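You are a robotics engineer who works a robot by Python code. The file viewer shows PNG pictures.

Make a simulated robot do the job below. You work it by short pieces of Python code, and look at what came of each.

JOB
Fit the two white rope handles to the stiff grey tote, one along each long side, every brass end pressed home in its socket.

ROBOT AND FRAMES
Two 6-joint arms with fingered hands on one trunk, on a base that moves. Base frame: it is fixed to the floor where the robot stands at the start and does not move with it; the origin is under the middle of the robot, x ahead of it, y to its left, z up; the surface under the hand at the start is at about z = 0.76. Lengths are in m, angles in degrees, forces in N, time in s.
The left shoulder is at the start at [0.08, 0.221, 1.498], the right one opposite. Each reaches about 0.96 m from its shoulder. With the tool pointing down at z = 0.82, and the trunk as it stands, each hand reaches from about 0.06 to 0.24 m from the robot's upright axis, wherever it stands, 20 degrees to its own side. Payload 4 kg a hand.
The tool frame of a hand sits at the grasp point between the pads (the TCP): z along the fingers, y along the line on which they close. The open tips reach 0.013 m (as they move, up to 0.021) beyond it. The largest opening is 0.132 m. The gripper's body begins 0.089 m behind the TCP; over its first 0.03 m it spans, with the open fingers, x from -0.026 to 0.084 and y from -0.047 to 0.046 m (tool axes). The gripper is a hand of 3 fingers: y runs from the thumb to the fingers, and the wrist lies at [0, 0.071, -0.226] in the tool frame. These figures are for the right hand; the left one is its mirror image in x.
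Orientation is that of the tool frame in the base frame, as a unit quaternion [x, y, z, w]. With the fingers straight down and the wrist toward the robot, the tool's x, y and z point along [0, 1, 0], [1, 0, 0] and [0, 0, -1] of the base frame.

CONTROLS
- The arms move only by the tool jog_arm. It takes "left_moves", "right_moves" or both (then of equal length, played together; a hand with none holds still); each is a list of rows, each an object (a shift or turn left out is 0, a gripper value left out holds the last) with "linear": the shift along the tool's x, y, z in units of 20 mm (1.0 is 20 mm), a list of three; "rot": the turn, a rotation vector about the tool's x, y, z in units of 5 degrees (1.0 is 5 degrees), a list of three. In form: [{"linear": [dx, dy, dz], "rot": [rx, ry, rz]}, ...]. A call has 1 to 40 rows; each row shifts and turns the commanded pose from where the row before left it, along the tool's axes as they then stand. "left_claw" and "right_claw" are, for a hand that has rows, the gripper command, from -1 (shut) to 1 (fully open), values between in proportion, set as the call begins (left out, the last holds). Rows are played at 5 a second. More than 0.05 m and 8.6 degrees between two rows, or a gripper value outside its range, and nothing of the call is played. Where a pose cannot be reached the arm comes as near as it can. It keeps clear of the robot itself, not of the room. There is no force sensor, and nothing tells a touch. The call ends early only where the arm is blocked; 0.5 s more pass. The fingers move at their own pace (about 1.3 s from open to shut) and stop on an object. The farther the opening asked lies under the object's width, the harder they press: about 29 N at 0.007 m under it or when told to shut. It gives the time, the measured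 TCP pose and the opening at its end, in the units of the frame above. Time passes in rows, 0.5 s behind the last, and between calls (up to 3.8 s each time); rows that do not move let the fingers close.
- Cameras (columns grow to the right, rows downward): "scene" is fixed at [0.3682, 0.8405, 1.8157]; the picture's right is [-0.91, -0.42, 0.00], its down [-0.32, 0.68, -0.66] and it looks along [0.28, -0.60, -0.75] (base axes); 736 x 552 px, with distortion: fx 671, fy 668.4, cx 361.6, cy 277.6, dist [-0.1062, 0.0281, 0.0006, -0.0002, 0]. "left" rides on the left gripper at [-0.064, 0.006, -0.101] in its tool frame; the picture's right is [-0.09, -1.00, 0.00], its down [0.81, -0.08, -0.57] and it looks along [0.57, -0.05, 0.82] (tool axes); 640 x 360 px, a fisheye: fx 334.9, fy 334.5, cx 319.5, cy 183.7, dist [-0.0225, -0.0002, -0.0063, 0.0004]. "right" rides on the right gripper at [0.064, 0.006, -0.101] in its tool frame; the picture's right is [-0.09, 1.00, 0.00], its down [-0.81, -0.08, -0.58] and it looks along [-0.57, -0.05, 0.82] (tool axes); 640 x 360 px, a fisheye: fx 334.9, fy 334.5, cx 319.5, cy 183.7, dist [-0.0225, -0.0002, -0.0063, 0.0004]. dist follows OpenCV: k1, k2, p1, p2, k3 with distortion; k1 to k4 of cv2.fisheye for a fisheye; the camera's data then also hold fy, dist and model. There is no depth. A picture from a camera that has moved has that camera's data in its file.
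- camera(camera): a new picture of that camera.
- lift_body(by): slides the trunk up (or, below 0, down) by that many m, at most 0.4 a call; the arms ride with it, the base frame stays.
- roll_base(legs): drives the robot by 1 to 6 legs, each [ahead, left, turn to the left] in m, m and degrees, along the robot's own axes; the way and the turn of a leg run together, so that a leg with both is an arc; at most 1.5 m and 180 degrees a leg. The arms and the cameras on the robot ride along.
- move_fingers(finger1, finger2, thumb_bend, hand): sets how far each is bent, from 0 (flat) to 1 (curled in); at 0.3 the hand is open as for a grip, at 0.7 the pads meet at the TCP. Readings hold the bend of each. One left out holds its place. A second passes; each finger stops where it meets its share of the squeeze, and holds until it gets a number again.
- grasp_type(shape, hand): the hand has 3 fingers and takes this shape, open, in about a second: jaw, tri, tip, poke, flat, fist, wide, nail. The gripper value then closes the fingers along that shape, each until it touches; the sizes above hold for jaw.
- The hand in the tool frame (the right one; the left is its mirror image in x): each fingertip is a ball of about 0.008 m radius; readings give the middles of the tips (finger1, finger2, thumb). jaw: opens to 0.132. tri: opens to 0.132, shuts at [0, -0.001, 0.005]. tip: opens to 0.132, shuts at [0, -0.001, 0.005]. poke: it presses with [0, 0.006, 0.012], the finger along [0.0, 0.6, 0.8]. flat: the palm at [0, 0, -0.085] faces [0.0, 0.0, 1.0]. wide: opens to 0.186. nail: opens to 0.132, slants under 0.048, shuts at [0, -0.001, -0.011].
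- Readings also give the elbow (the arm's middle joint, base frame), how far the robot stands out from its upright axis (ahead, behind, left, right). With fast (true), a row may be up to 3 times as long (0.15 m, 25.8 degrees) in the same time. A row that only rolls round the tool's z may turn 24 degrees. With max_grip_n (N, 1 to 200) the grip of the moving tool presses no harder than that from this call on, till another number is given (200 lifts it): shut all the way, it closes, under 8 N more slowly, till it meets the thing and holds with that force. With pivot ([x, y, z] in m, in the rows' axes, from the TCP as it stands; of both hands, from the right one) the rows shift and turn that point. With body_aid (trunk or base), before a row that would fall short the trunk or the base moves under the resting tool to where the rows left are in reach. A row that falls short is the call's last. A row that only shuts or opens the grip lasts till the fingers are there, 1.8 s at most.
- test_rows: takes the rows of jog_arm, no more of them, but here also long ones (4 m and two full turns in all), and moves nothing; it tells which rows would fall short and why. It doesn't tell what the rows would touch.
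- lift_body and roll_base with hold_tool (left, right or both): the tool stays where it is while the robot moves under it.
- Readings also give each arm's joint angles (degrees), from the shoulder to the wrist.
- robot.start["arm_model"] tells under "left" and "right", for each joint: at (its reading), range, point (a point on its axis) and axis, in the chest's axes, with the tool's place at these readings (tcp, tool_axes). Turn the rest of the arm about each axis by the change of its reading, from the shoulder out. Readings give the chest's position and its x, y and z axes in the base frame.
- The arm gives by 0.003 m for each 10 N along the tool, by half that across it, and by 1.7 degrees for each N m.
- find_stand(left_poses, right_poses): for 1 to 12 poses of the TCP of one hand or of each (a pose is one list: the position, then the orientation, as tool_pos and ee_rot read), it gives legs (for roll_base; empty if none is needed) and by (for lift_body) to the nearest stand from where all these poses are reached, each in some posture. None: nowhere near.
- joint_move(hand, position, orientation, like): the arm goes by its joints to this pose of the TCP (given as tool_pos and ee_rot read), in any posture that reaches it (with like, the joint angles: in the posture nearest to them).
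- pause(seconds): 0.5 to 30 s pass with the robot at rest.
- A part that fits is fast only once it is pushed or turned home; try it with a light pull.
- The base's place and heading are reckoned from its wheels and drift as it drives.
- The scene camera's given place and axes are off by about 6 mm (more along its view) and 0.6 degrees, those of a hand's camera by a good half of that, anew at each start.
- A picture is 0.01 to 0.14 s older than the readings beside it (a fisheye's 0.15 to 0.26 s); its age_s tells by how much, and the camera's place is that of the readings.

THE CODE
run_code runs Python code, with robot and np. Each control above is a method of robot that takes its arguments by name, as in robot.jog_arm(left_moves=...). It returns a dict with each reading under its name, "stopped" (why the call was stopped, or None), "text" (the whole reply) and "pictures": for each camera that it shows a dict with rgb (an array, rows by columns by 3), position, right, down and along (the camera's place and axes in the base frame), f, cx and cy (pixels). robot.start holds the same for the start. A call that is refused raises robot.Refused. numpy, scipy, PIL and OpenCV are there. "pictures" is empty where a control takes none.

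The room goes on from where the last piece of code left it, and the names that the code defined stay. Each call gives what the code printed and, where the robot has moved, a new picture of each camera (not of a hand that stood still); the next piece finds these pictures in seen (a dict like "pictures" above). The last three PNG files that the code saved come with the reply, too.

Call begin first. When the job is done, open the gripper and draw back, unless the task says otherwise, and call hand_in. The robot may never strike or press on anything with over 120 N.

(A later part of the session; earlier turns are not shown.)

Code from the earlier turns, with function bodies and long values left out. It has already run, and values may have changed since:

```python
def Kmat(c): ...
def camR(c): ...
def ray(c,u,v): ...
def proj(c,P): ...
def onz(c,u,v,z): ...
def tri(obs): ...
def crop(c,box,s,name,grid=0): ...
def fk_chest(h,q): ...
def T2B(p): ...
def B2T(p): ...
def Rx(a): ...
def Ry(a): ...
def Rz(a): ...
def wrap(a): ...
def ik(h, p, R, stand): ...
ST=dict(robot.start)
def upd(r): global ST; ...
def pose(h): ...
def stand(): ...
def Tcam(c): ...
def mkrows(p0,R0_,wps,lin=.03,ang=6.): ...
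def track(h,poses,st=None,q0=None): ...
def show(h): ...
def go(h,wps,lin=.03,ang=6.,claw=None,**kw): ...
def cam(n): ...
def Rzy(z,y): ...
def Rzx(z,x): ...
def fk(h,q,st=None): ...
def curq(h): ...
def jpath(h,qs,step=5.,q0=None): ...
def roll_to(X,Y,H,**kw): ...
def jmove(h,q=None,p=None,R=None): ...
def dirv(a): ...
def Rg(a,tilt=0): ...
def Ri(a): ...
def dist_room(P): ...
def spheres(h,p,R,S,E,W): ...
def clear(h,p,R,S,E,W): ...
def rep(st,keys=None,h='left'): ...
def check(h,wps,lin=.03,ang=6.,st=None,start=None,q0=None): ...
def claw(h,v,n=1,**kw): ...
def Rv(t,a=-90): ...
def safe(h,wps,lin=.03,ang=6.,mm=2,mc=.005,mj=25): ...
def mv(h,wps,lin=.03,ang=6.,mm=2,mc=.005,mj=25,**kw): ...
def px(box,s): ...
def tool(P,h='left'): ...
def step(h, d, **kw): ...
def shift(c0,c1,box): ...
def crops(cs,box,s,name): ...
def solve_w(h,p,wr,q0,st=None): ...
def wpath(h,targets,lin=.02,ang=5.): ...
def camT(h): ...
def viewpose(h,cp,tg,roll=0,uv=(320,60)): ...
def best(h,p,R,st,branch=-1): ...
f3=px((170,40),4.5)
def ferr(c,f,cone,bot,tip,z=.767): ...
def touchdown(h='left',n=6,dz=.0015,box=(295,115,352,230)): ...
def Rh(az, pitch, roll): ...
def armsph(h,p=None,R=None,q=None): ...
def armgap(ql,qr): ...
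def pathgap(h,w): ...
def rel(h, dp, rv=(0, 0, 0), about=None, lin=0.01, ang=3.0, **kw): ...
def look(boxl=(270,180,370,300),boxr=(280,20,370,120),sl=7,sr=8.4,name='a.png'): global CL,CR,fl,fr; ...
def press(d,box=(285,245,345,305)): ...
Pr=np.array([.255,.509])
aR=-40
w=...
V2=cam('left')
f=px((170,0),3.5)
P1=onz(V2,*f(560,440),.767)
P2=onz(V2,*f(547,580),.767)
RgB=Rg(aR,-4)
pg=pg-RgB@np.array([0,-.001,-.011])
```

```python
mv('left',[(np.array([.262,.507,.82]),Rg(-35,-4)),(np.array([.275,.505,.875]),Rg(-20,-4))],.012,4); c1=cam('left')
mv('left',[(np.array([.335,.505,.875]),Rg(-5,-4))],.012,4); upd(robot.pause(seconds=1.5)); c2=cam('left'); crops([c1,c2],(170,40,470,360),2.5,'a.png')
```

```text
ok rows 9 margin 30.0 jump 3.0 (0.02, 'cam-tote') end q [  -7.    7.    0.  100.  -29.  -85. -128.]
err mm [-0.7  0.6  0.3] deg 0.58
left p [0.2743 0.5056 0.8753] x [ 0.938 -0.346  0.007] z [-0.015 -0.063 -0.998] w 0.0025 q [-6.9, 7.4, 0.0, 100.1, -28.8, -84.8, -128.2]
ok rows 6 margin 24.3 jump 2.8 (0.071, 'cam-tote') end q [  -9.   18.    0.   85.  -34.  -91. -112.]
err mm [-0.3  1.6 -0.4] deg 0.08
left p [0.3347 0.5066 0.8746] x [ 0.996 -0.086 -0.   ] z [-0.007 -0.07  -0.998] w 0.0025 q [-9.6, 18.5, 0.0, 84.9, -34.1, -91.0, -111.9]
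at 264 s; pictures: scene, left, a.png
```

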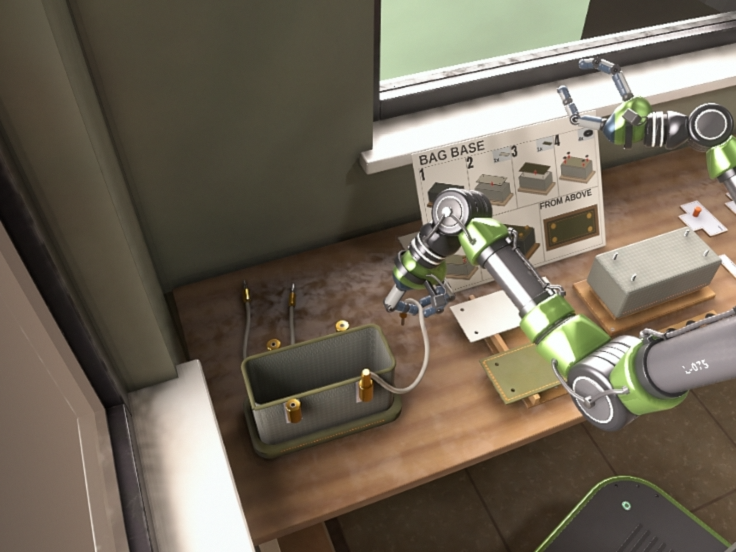

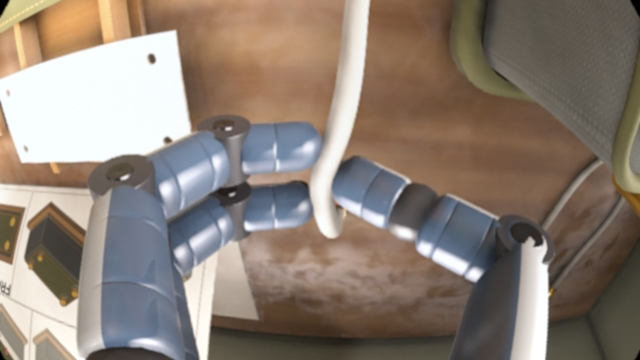

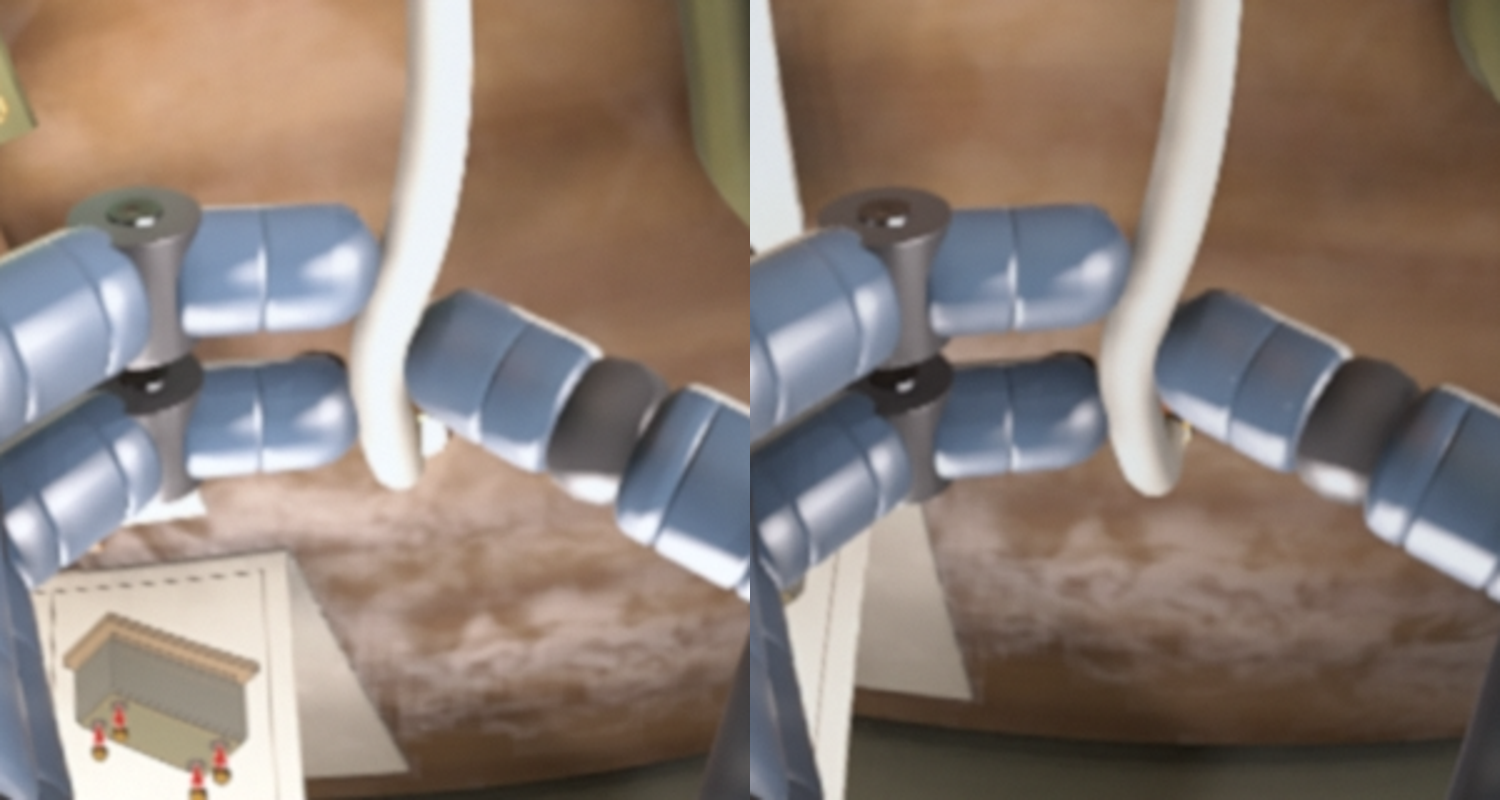

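```python
Sc=cam('scene'); crop(Sc,(370,280,450,360),10,'b.png',10)
o,d=ray(Sc,403.5,326); print([o+d*(z-o[2])/d[2] for z in (.76,.77,.78,.79)])
Rr=Rg(-8,-4)
mv('left',[(np.array([.335,.50,.863]),Rr),(np.array([.315,.50,.85]),Rr),(np.array([.285,.50,.825]),Rr)],.006,4); upd(robot.pause(seconds=.5))
```

```text
[array([0.388 , 0.5024, 0.76  ]), array([0.3812, 0.5057, 0.77  ]), array([0.3745, 0.5091, 0.78  ]), array([0.3677, 0.5125, 0.79  ])]
ok rows 14 margin 25.3 jump 1.3 (0.047, 'palm-tote') end q [  -8.    9.    0.   89.  -34.  -84. -112.]
err mm [ 0.8 -1.4 -1.3] deg 0.48
left p [0.2858 0.4986 0.8237] x [ 0.991 -0.135 -0.007] z [-0.017 -0.071 -0.997] w 0.0025 q [-8.9, 10.0, 0.0, 88.2, -33.4, -84.9, -111.8]
at 268 s; pictures: scene, left, b.png
```

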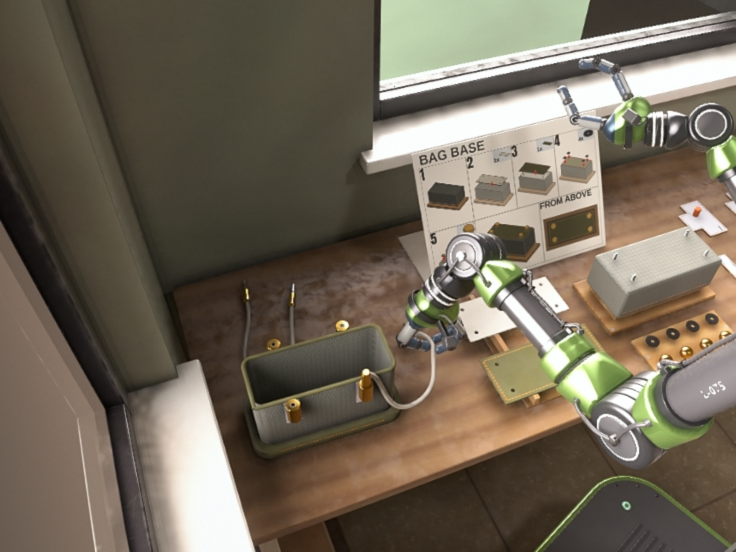

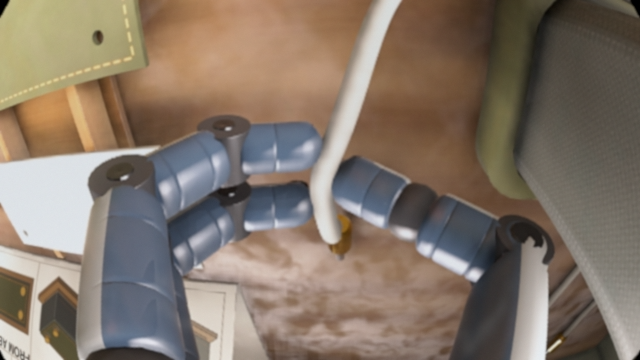

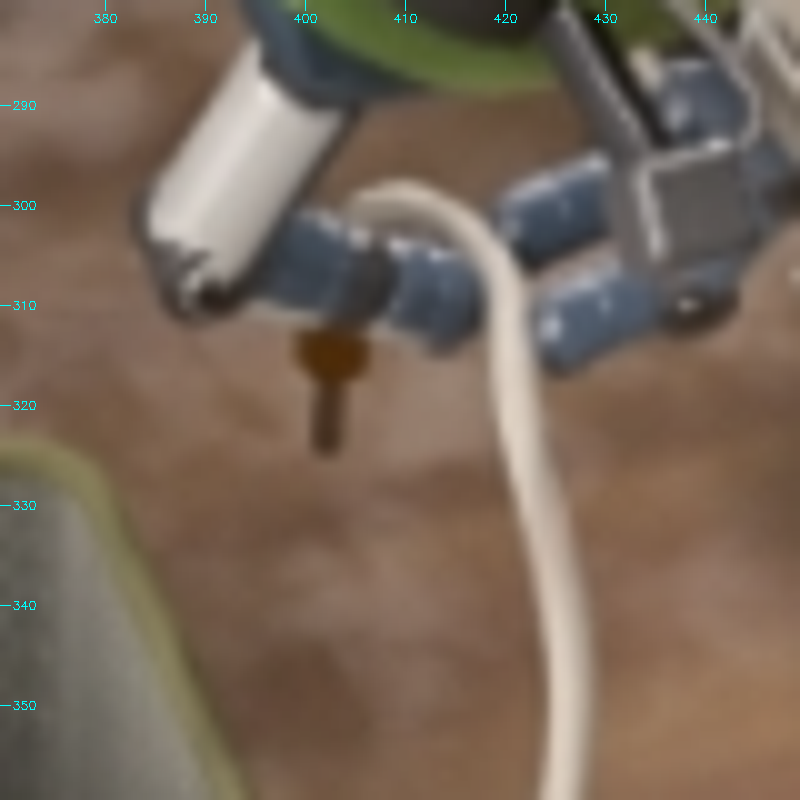

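```python
mv('left',[(np.array([.262,.497,.795]),Rr),(np.array([.25,.495,.765]),Rr)],.006,4)
claw('left',-.55); mv('left',[(np.array([.255,.495,.81]),Rr),(np.array([.31,.495,.82]),Rr)],.012,4); upd(robot.pause(seconds=.5)); V2=cam('left'); crop(V2,(170,40,470,280),4.5,'a.png',20)
```

```text
ok rows 13 margin 30.9 jump 0.8 (0.04, 'palm-tote') end q [  -8.    4.    0.   85.  -34.  -77. -108.]
err mm [-0.6  0.6  0.7] deg 0.28
left p [0.2494 0.4956 0.7657] x [ 0.99  -0.144  0.001] z [-0.009 -0.068 -0.998] w 0.0025 q [-8.4, 4.4, 0.0, 85.5, -34.1, -76.9, -107.7]
-0.55 w 0.0294 [[-0.0125, 0.0233, -0.0099], [0.0114, 0.0232, -0.0113], [0.0001, -0.024, -0.0122]] [0.66, 0.66, 0.48]
ok rows 9 margin 31.6 jump 2.0 (0.041, 'palm-tote') end q [ -10.   13.    0.   83.  -34.  -83. -110.]
err mm [ 2.7 -1.7 -0.2] deg 0.33
left p [0.3127 0.4933 0.8198] x [ 0.991 -0.135  0.001] z [-0.008 -0.066 -0.998] w 0.0295 q [-10.3, 13.4, 0.0, 82.9, -34.0, -83.7, -109.3]
at 276 s; pictures: scene, left, a.png
```

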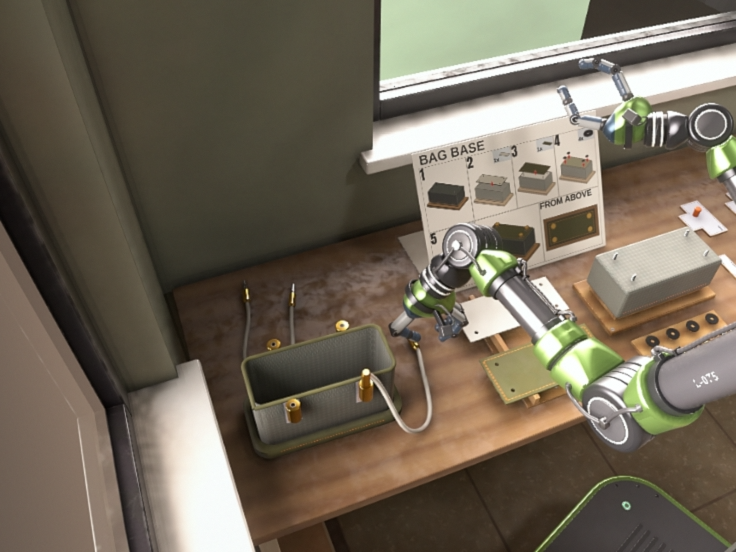

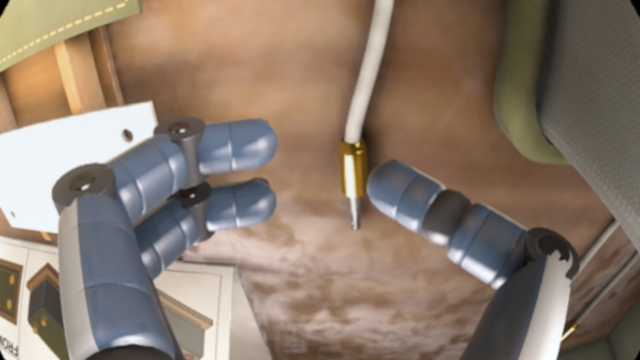

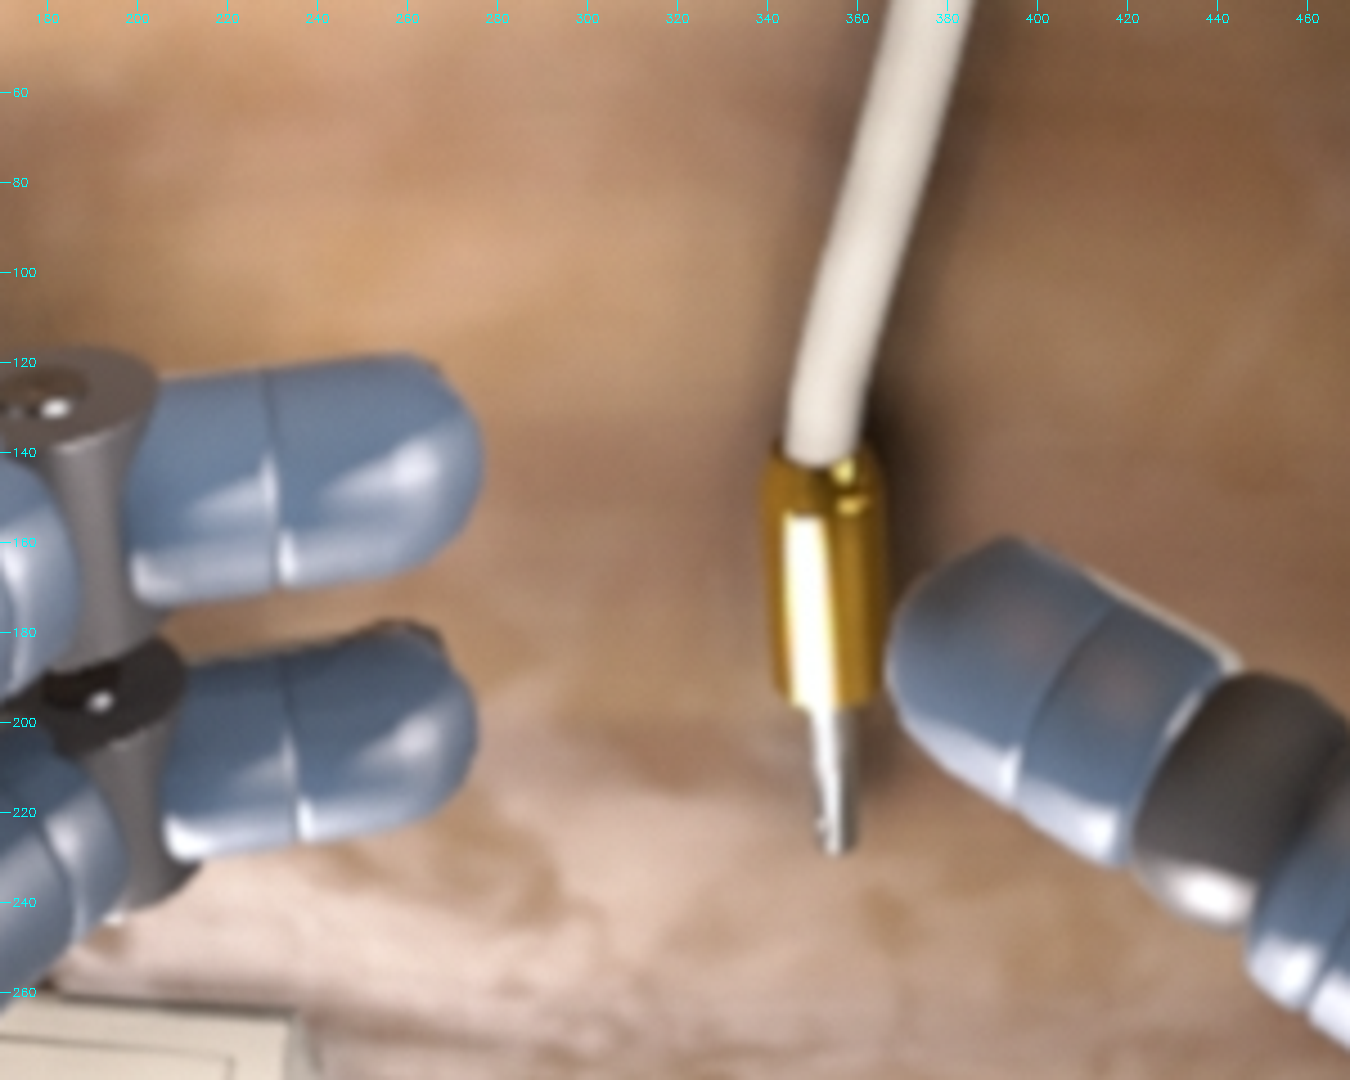

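```python
C,aB=ferr(V2,f3,(824,488),(828,680),(834,845),z=.770)
RgB=Rg(aB,-4); pg=C-RgB@np.array([0,-.001,-.011]); print(pg)
mv('left',[(np.array([pg[0],pg[1],.80]),RgB),(np.array([pg[0],pg[1],.763]),RgB)],lin=.01); upd(robot.pause(seconds=.5)); V3=cam('left'); crop(V3,(170,60,470,300),4.5,'a.png',20)
```

```text
cone,bot,tip [array([0.3308, 0.5076, 0.77  ]), array([0.358 , 0.5084, 0.77  ]), array([0.3858, 0.5097, 0.77  ])] len 0.027213585726766517 0.02778015839805763 az 2.1777092391840305
[0.3445 0.5063 0.7591]
ok rows 8 margin 31.3 jump 3.8 (0.033, 'palm-tote') end q [ -9.  22.   0.  60. -36. -78. -94.]
err mm [-2.7 -0.   0.4] deg 0.39
left p [0.3418 0.5062 0.7634] x [ 1.     0.031 -0.001] z [ 0.001 -0.069 -0.998] w 0.0295 q [-9.9, 22.0, 0.0, 61.1, -36.2, -78.4, -94.2]
at 279 s; pictures: scene, left, a.png
```

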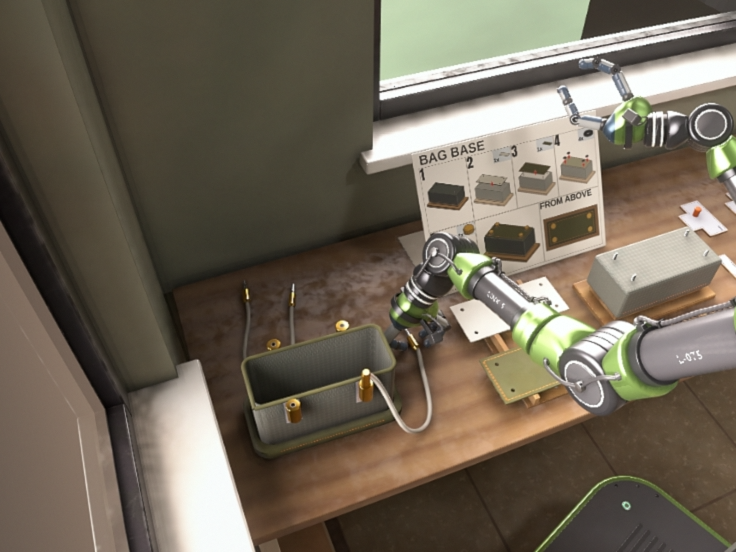

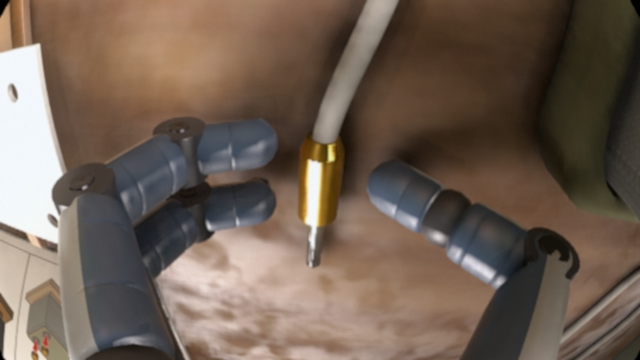

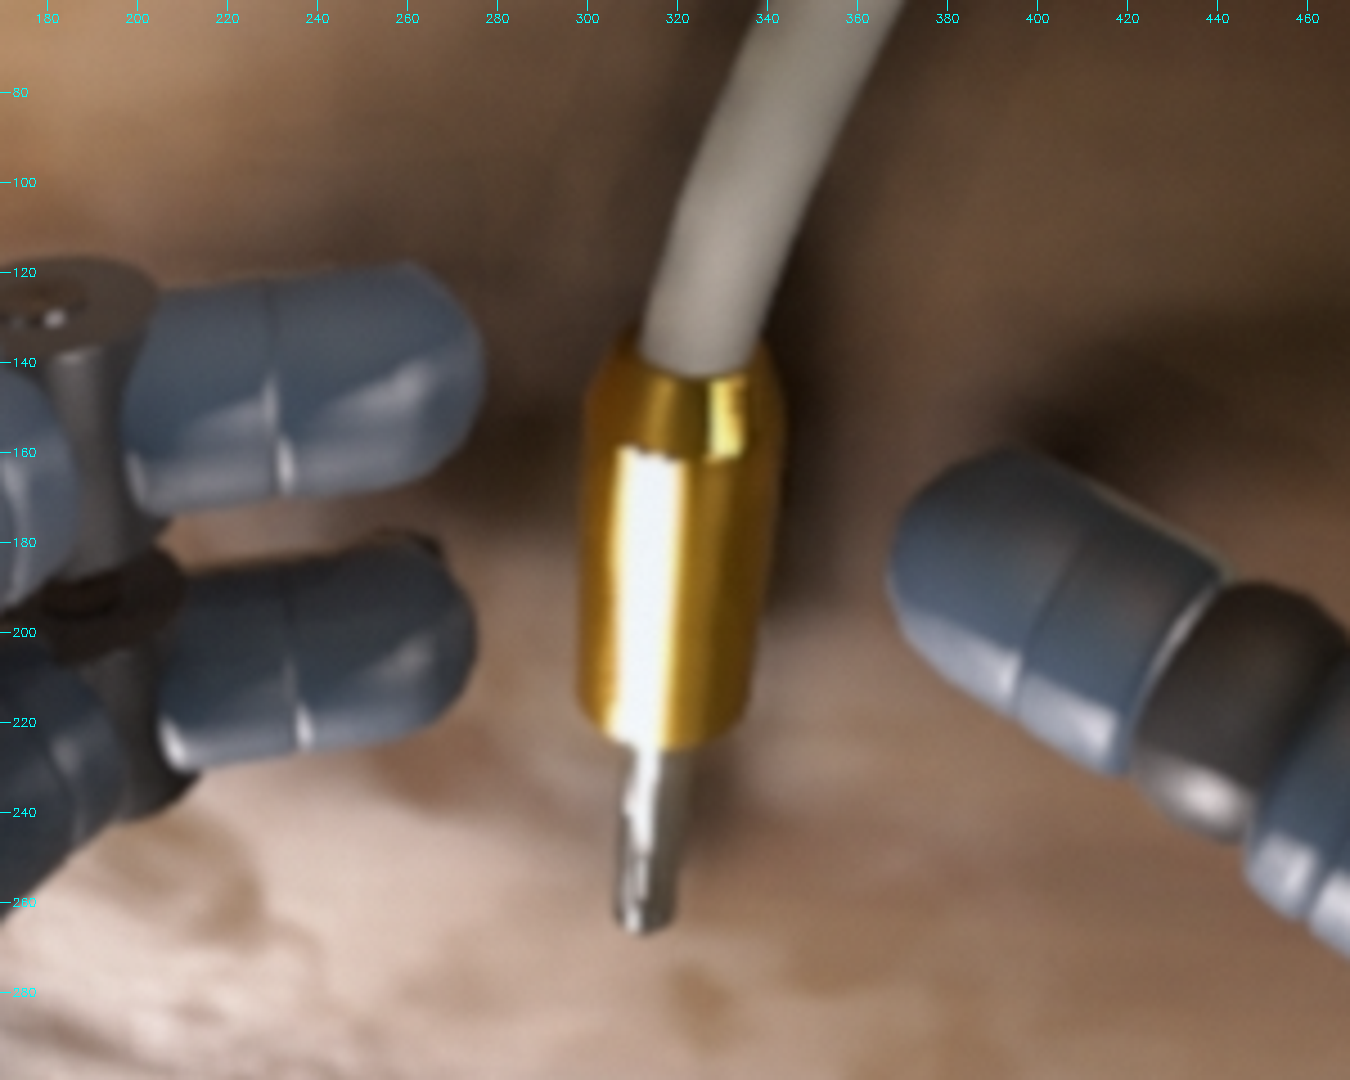

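```python
step('left',dirv(aB)*.0062); V4=touchdown(); crop(V4,(170,60,470,300),4.5,'a.png',20)
```

```text
moved [ 5.9 -0.5  0. ] now [0.3474 0.5058 0.7634] rot [-0.04 -0.11 -0.  ] w 0.0295 [[-0.0125, 0.0233, -0.0099], [0.0114, 0.0232, -0.0113], [0.0001, -0.024, -0.0122]]
moved [ 0.1 -0.1 -0.1] now [0.3473 0.5056 0.7634] rot [0. 0. 0.] w 0.0295 [[-0.0125, 0.0233, -0.0099], [0.0114, 0.0232, -0.0113], [0.0001, -0.024, -0.0122]]
   shift [1.03 2.27 0.99]
moved [ 0.5 -1.1 -2.3] now [0.3483 0.5057 0.7609] rot [-0.04 -0.11 -0.  ] w 0.0295 [[-0.0125, 0.0233, -0.0099], [0.0114, 0.0232, -0.0113], [0.0001, -0.024, -0.0122]]
   shift [-0.47  0.07  0.99]
at 282 s; pictures: scene, left, a.png
```

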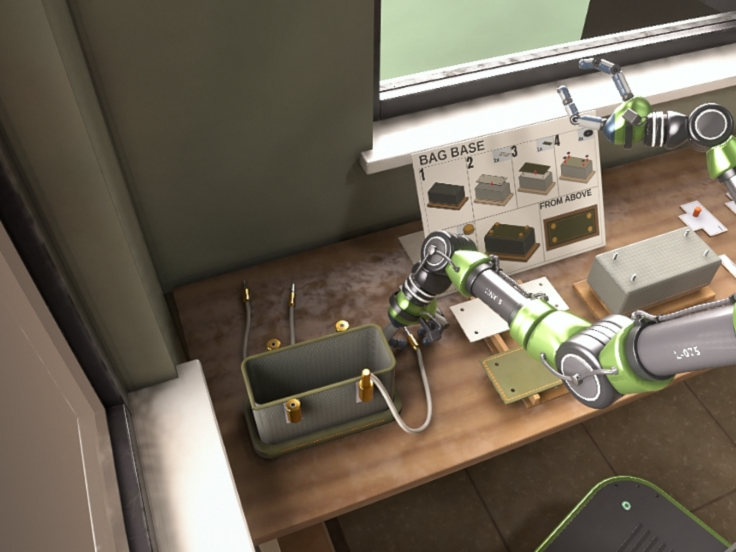

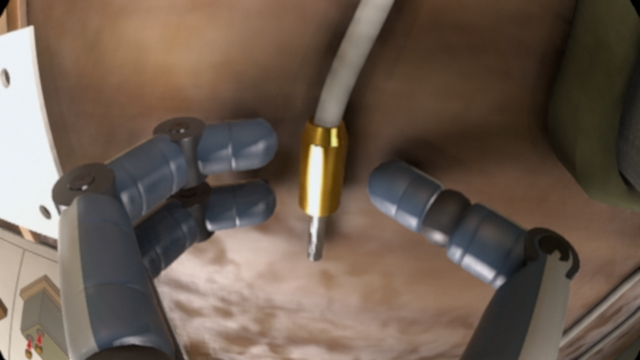

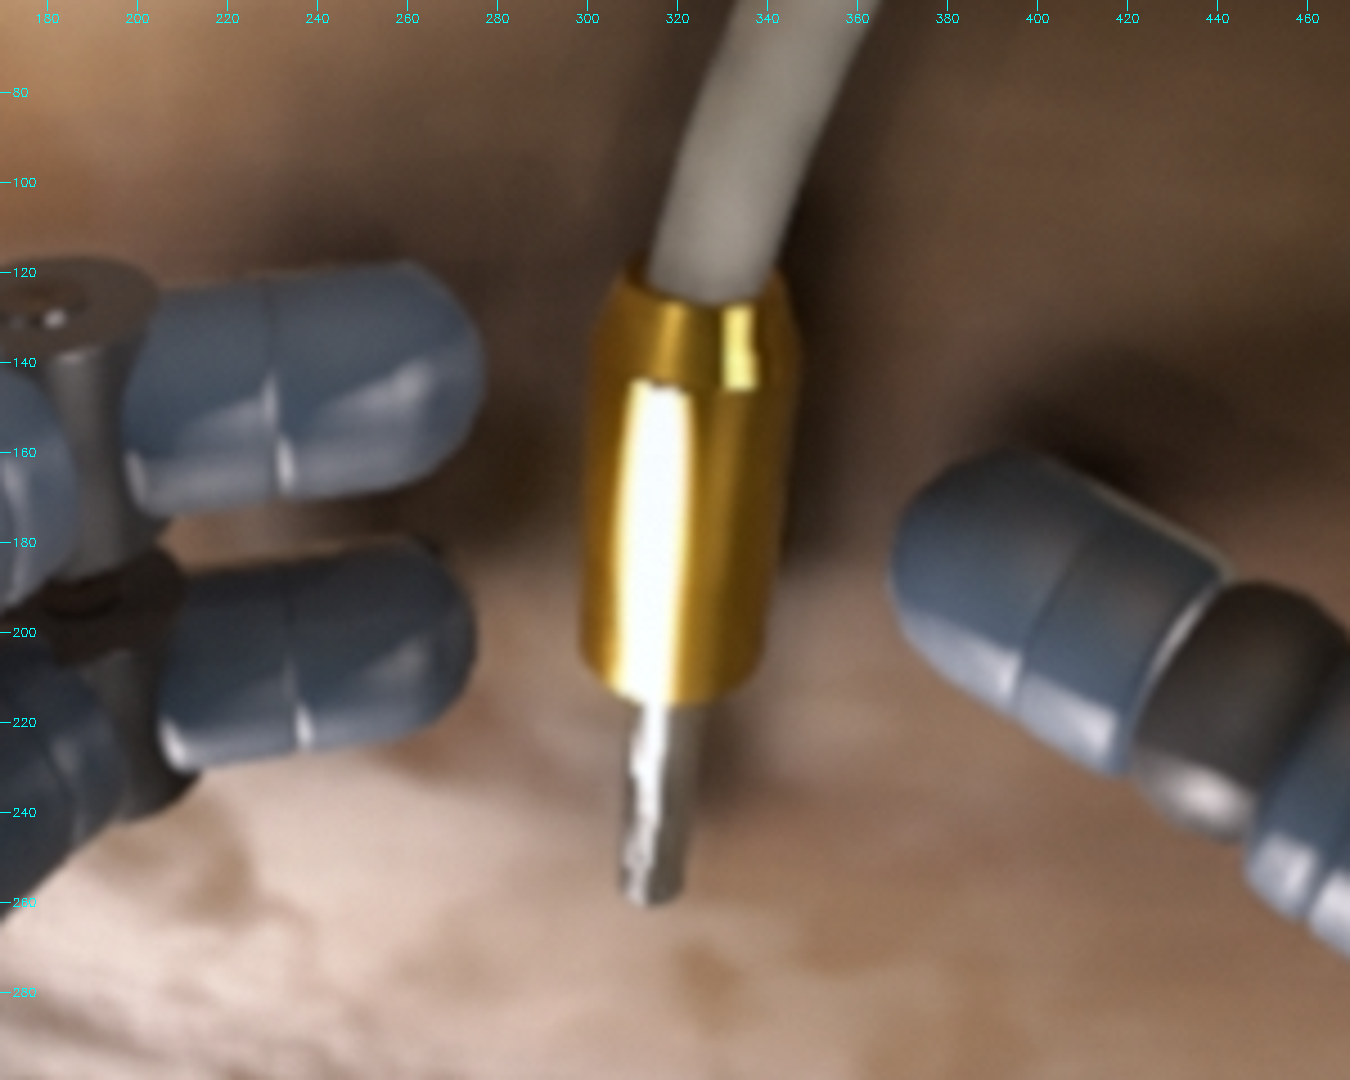

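```python
V4=touchdown(n=3)
claw('left',-1,max_grip_n=5); upd(robot.pause(seconds=.5)); Va=cam('left'); show('left')
step('left',[0,0,-.0015]); upd(robot.pause(seconds=.5)); Vb=cam('left')
step('left',[0,0,.018],lin=.008); claw('left',-1,max_grip_n=7); upd(robot.pause(seconds=.5)); Vc=cam('left'); print(ST['left_grip_width'],ST['left_fingertips'])
crops([Va,Vb,Vc],(260,90,390,290),4,'a.png')
```

```text
moved [ 0.6  0.8 -1.3] now [0.3489 0.5065 0.7597] rot [0. 0. 0.] w 0.0292 [[-0.0125, 0.0233, -0.0099], [0.0114, 0.0232, -0.0113], [0.0001, -0.024, -0.0122]]
   shift [0.89 0.61 0.99]
moved [-0.1  0.6  0. ] now [0.3491 0.5068 0.7596] rot [ 0.11 -0.04 -0.  ] w 0.0288 [[-0.0125, 0.0233, -0.0099], [0.0114, 0.0232, -0.0113], [-0.0008, -0.0229, -0.0125]]
   shift [-2.2  -0.39  0.99]
-1 w 0.0112 [[-0.012, 0.0133, -0.0106], [0.0117, 0.014, -0.0114], [-0.0005, -0.0154, -0.0123]] [0.72, 0.72, 0.53]
left p [0.3491 0.5062 0.7589] x [ 0.999  0.033 -0.001] z [ 0.001 -0.069 -0.998] w 0.0112 q [-10.0, 23.7, 0.0, 57.7, -36.5, -77.0, -93.0]
moved [ 0.   0.  -0.2] now [0.3491 0.5062 0.7587] rot [0.04 0.11 0.  ] w 0.0115 [[-0.0117, 0.0126, -0.0113], [0.0117, 0.014, -0.0114], [-0.0005, -0.0152, -0.0128]]
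moved [-1.7  1.1 15.6] now [0.3475 0.5073 0.7743] rot [-0.04 -0.11 -0.  ] w 0.0111 [[-0.0117, 0.0126, -0.0113], [0.0117, 0.014, -0.0114], [-0.001, -0.015, -0.0121]]
-1 w 0.0107 [[-0.0119, 0.0127, -0.0097], [0.0117, 0.014, -0.0114], [0.0, -0.014, -0.0127]] [0.72, 0.72, 0.53]
0.0108 [[-0.0119, 0.0127, -0.0097], [0.0117, 0.014, -0.0114], [0.0, -0.014, -0.0127]]
at 289 s; pictures: scene, left, a.png
```

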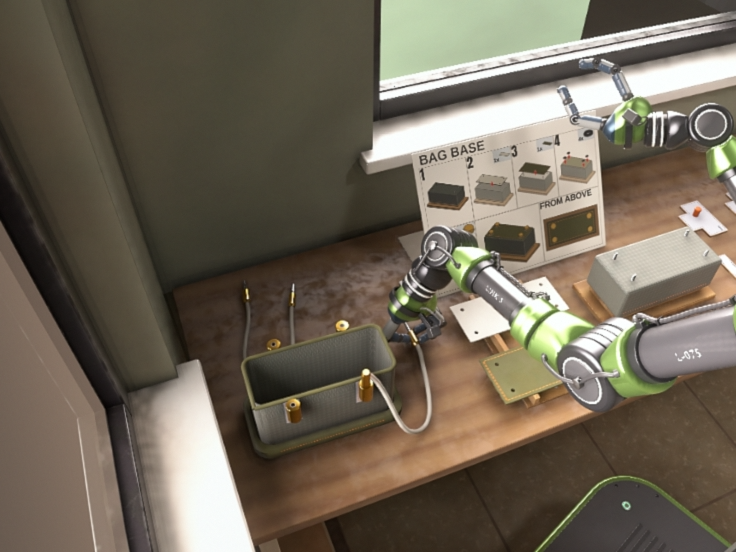

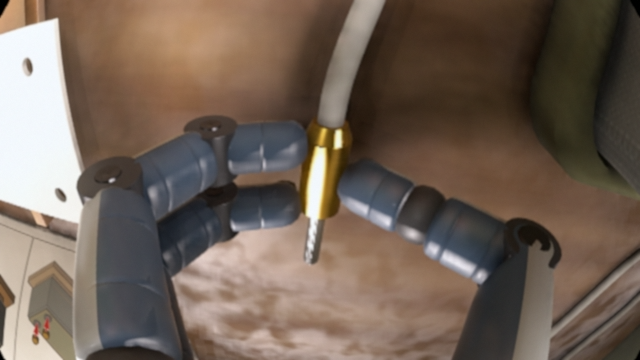

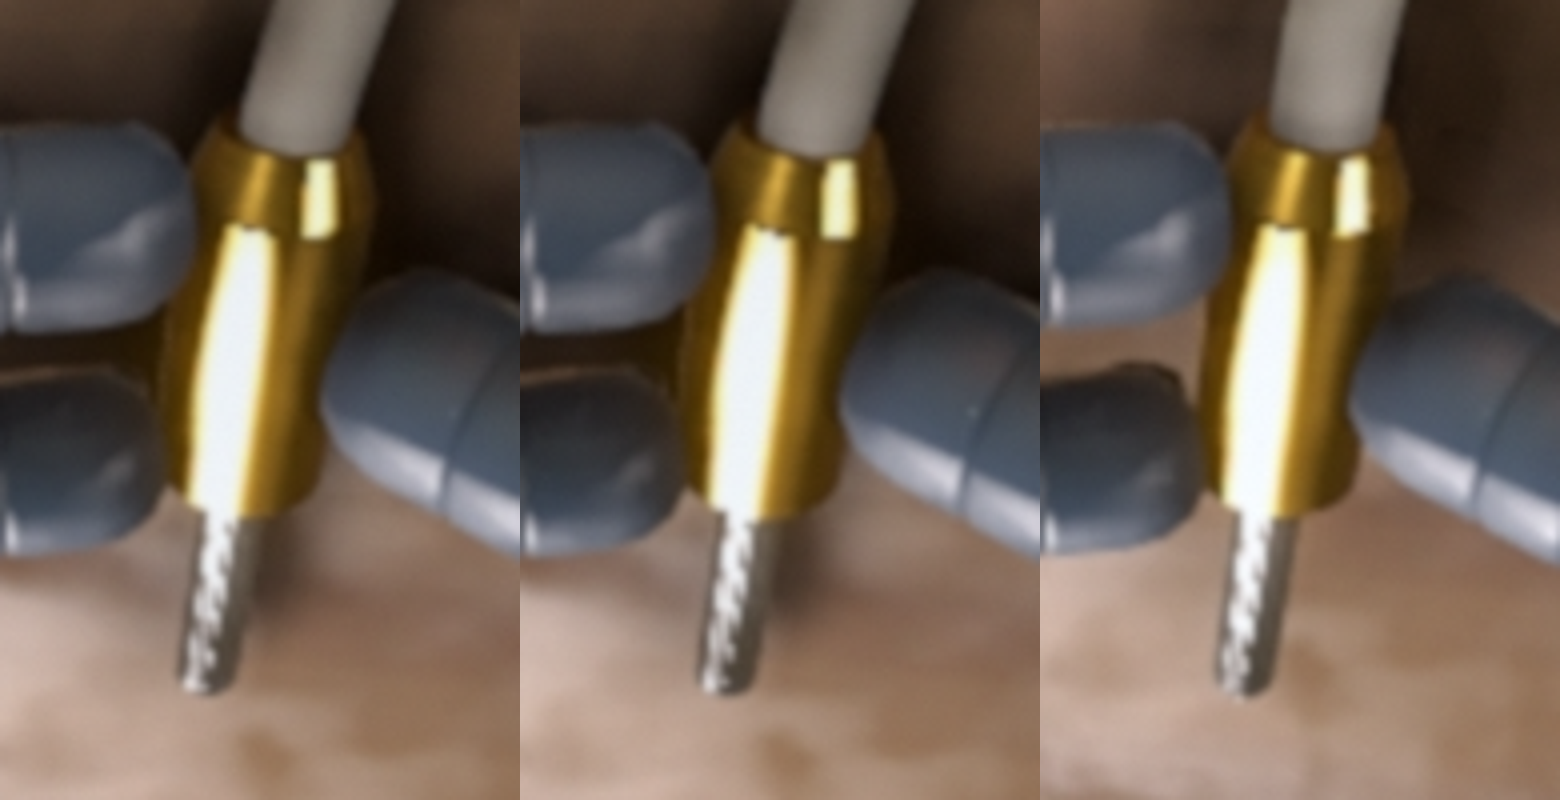

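```python
w1=[(np.array([.33,.50,.83]),Rg(10,-8)),(np.array([.30,.50,.88]),Rg(55,-30)),(np.array([.27,.50,.92]),Rg(100,-55))]
print(pathgap('left',w1)); mv('left',w1,.015,5); Vd=cam('left')
roll_to(-.25,.14,stand()[2]); Ve=cam('left'); print(ST['left_grip_width'],ST['left_fingertips'])
crops([Vc,Vd,Ve],(260,90,390,290),4,'a.png')
```

```text
0.246
ok rows 25 margin 3.2 jump 4.7 (0.032, 'palm-tote') end q [  4. -10.   0. 119.   4. -95. -14.]
err mm [2.4 2.  0.5] deg 0.46
left p [0.2724 0.502  0.9205] x [-0.179  0.984 -0.006] z [ 0.808  0.143 -0.572] w 0.0103 q [3.0, -9.1, 0.0, 118.3, 4.2, -94.5, -13.8]
[-0.254  0.138 22.1    1.406]
0.0104 [[-0.0113, 0.0119, -0.0107], [0.0119, 0.0134, -0.0114], [-0.0001, -0.014, -0.013]]
at 297 s; pictures: scene, right, left, a.png
```

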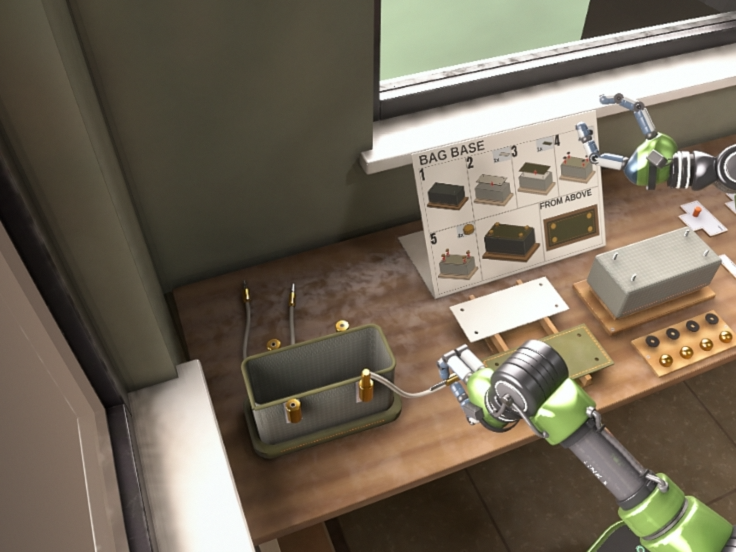

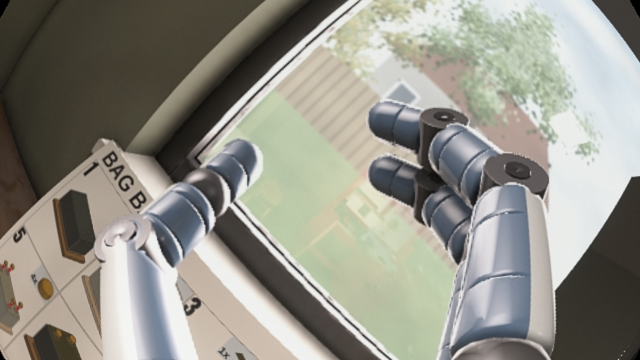

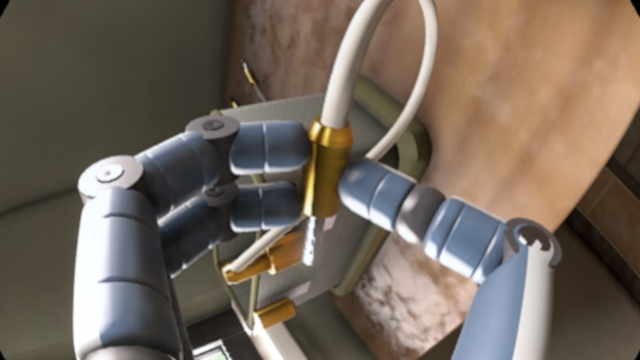

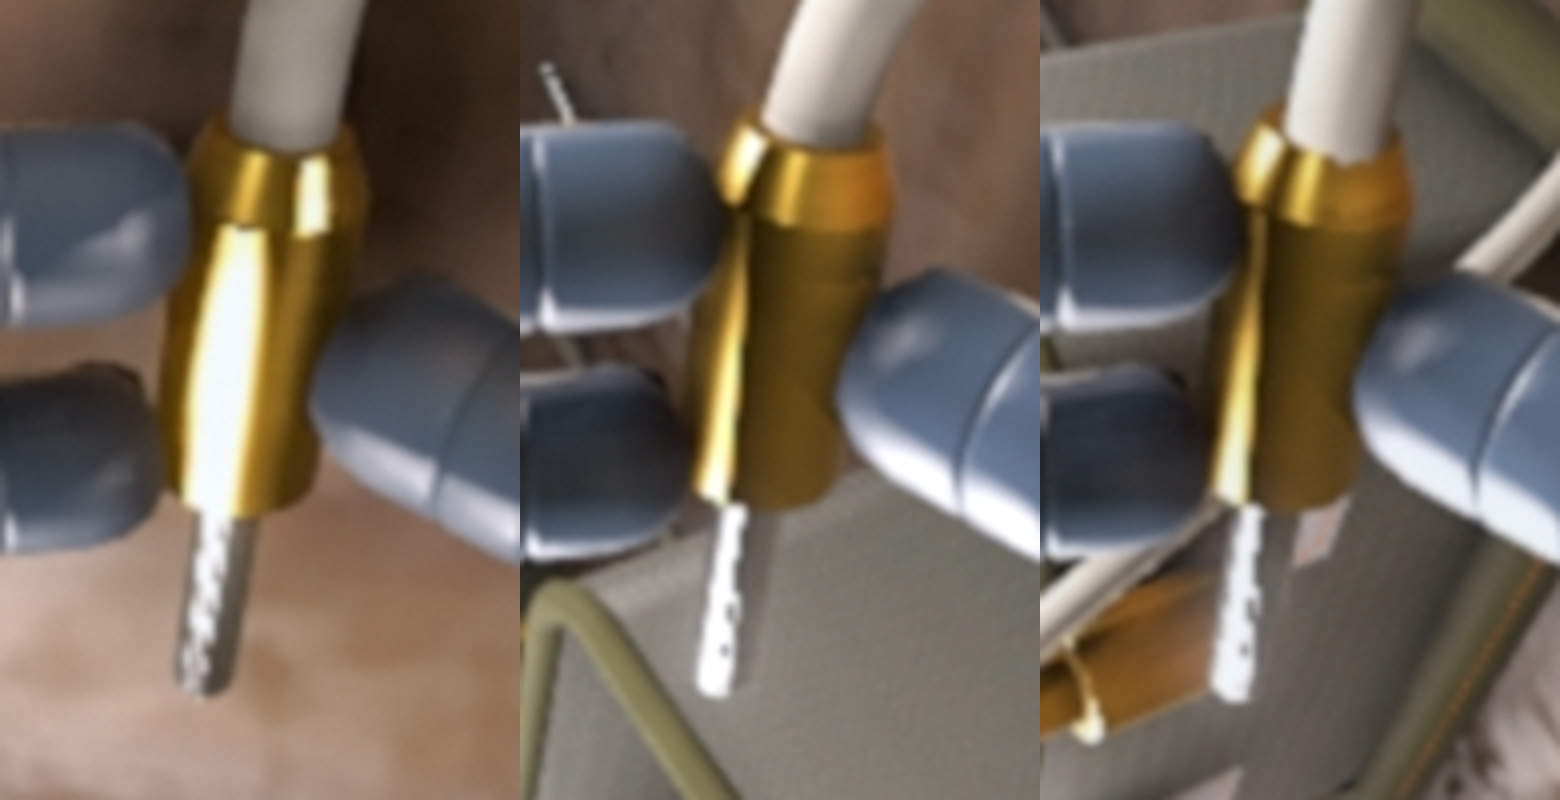

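```python
mv('left',[(np.array([.135,.60,.97]),Rh(15,15,45)),(np.array([.14,.71,.985]),Rh(22,0,85)),(np.array([.18,.767,.975]),Ri(25))],.015,5); upd(robot.pause(seconds=.5)); W1=cam('left'); crop(W1,(200,100,440,360),4.5,'a.png',20); print(ST['left_fingertips'])
```

```text
ok rows 25 margin 21.2 jump 4.7 (0.117, 'wrist-side') end q [ 38.   7.   0.  79.  91. -75.  -5.]
err mm [-1.8 -0.4  1. ] deg 0.29
left p [0.1782 0.7666 0.976 ] x [ 0.004  0.001 -1.   ] z [0.907 0.421 0.004] w 0.0103 q [38.5, 5.9, 0.0, 80.3, 91.2, -75.5, -4.2]
[[-0.0113, 0.0119, -0.0107], [0.0119, 0.0134, -0.0114], [-0.0001, -0.014, -0.013]]
at 303 s; pictures: scene, left, a.png
```

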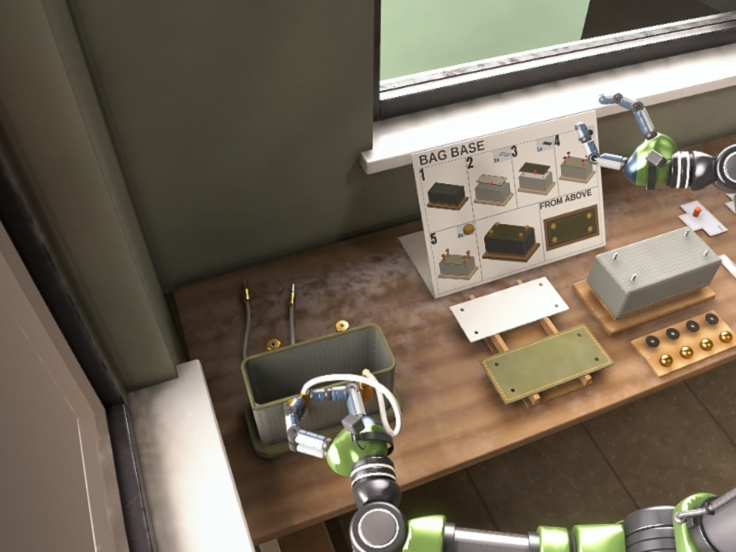

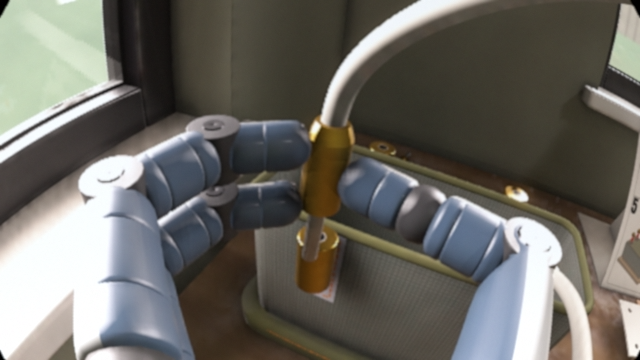

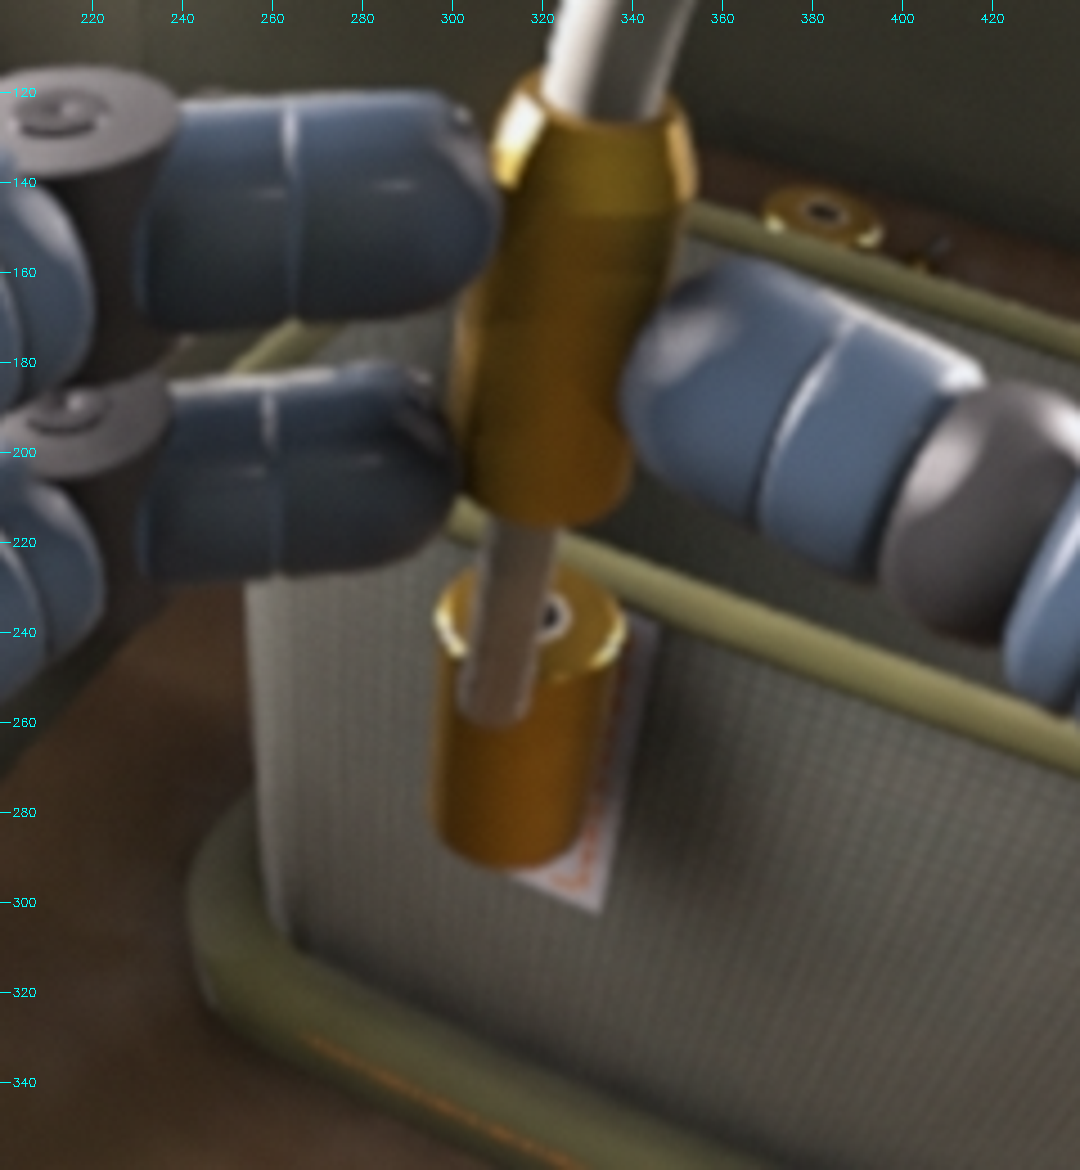

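```python
ql=best('left',[.21,.775,.94],Ri(25),stand())[1]
for cp in ([.26,.43,1.0],[.27,.45,1.0],[.28,.48,1.02]):
  for ro in (30,60,90,120):
    p,R=viewpose('right',np.array(cp),[.204,.777,.92],ro,(320,65)); m,q,c=best('right',p,R,stand(),-1)
    print(cp,ro,p,np.round(R[:,2],2),round(m),None if q is None else (np.round(q),c,armgap(ql,q)))
```

```text
[0.26, 0.43, 1.0] 30 [0.2255 0.53   0.9439] [-0.03  1.    0.  ] 7 (array([-19.,  36.,   0.,  22., 104., -97., -12.]), (0.043, 'wrist-plates'), 0.148)
[0.26, 0.43, 1.0] 60 [0.2119 0.5308 0.9569] [ 0.06  0.99 -0.09] 35 (array([-23.,  20.,   0.,  51., 123., -80.,  20.]), (0.049, 'wrist-plates'), 0.145)
[0.26, 0.43, 1.0] 90 [0.2064 0.534  0.9746] [ 0.1   0.97 -0.22] 30 (array([-27.,  11.,   0.,  69., 134., -54.,  44.]), (0.083, 'wrist-plates'), 0.143)
[0.26, 0.43, 1.0] 120 [0.2105 0.5387 0.9923] [ 0.07  0.94 -0.34] 30 (array([-30.,   8.,   0.,  82., 134., -26.,  70.]), (0.135, 'wrist-plates'), 0.143)
[0.27, 0.45, 1.0] 30 [0.2318 0.5479 0.9427] [-0.07  1.   -0.01] -99 None
[0.27, 0.45, 1.0] 60 [0.2181 0.5483 0.9556] [ 0.03  0.99 -0.1 ] 27 (array([-23.,  25.,   0.,  42., 122., -82.,  19.]), (0.051, 'wrist-plates'), 0.129)
[0.27, 0.45, 1.0] 90 [0.2124 0.5515 0.9733] [ 0.06  0.97 -0.23] 32 (array([-27.,  15.,   0.,  64., 132., -56.,  45.]), (0.084, 'wrist-plates'), 0.127)
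[0.27, 0.45, 1.0] 120 [0.2163 0.5566 0.991 ] [ 0.04  0.94 -0.35] 33 (array([-30.,  12.,   0.,  78., 131., -28.,  73.]), (0.136, 'wrist-plates'), 0.127)
[0.28, 0.48, 1.02] 30 [0.238  0.5711 0.9546] [-0.12  0.99 -0.09] -99 None
[0.28, 0.48, 1.02] 60 [0.2241 0.5718 0.9673] [-0.02  0.98 -0.18] 27 (array([-23.,  29.,   0.,  42., 116., -81.,  24.]), (0.081, 'wrist-plates'), 0.109)
[0.28, 0.48, 1.02] 90 [0.2179 0.576  0.9845] [ 0.02  0.95 -0.3 ] 40 (array([-27.,  19.,   0.,  63., 124., -54.,  52.]), (0.114, 'wrist-plates'), 0.107)
[0.28, 0.48, 1.02] 120 [0.2212 0.5827 1.0018] [-0.    0.91 -0.42] 49 (array([-30.,  16.,   0.,  76., 115., -27.,  87.]), (0.135, 'cam-tote'), 0.108)
at 303 s; pictures: none, as the robot has not moved
```

```python
pv,Rvw=viewpose('right',np.array([.27,.445,1.0]),[.204,.777,.92],60,(320,65)); qv=best('right',pv,Rvw,stand())[1]; print(qv)
w=jpath('right',[[-12,15,0,85,95,-70,5],qv],step=4); print(np.array([x[0] for x in w[::3]]),pathgap('right',w))
mv('right',w,.045,8); look((270,180,370,300),(260,10,380,120),6,7.5)
```

```text
[-22.5968  24.5557   0.      43.8487 121.6283 -82.3555  19.2904]
[[0.3906 0.2143 1.1764]
 [0.3887 0.2861 1.1486]
 [0.3748 0.3562 1.1286]
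 [0.3509 0.4223 1.1168]
 [0.3231 0.4747 1.0954]
 [0.2961 0.504  1.046 ]
 [0.2642 0.5259 1.0031]
 [0.2299 0.5403 0.9667]] 0.134
ok rows 23 margin 25.8 jump 3.7 (0.05, 'wrist-plates') end q [-23.  25.   0.  44. 122. -82.  19.]
err mm [-0.2 -0.1  0.6] deg 0.15
right p [0.2181 0.5435 0.9566] x [0.796 0.035 0.604] z [ 0.03   0.995 -0.098] w 0.0396 q [-22.6, 23.5, 0.0, 46.3, 121.5, -81.5, 20.5]
at 308 s; pictures: scene, right, a.png
```

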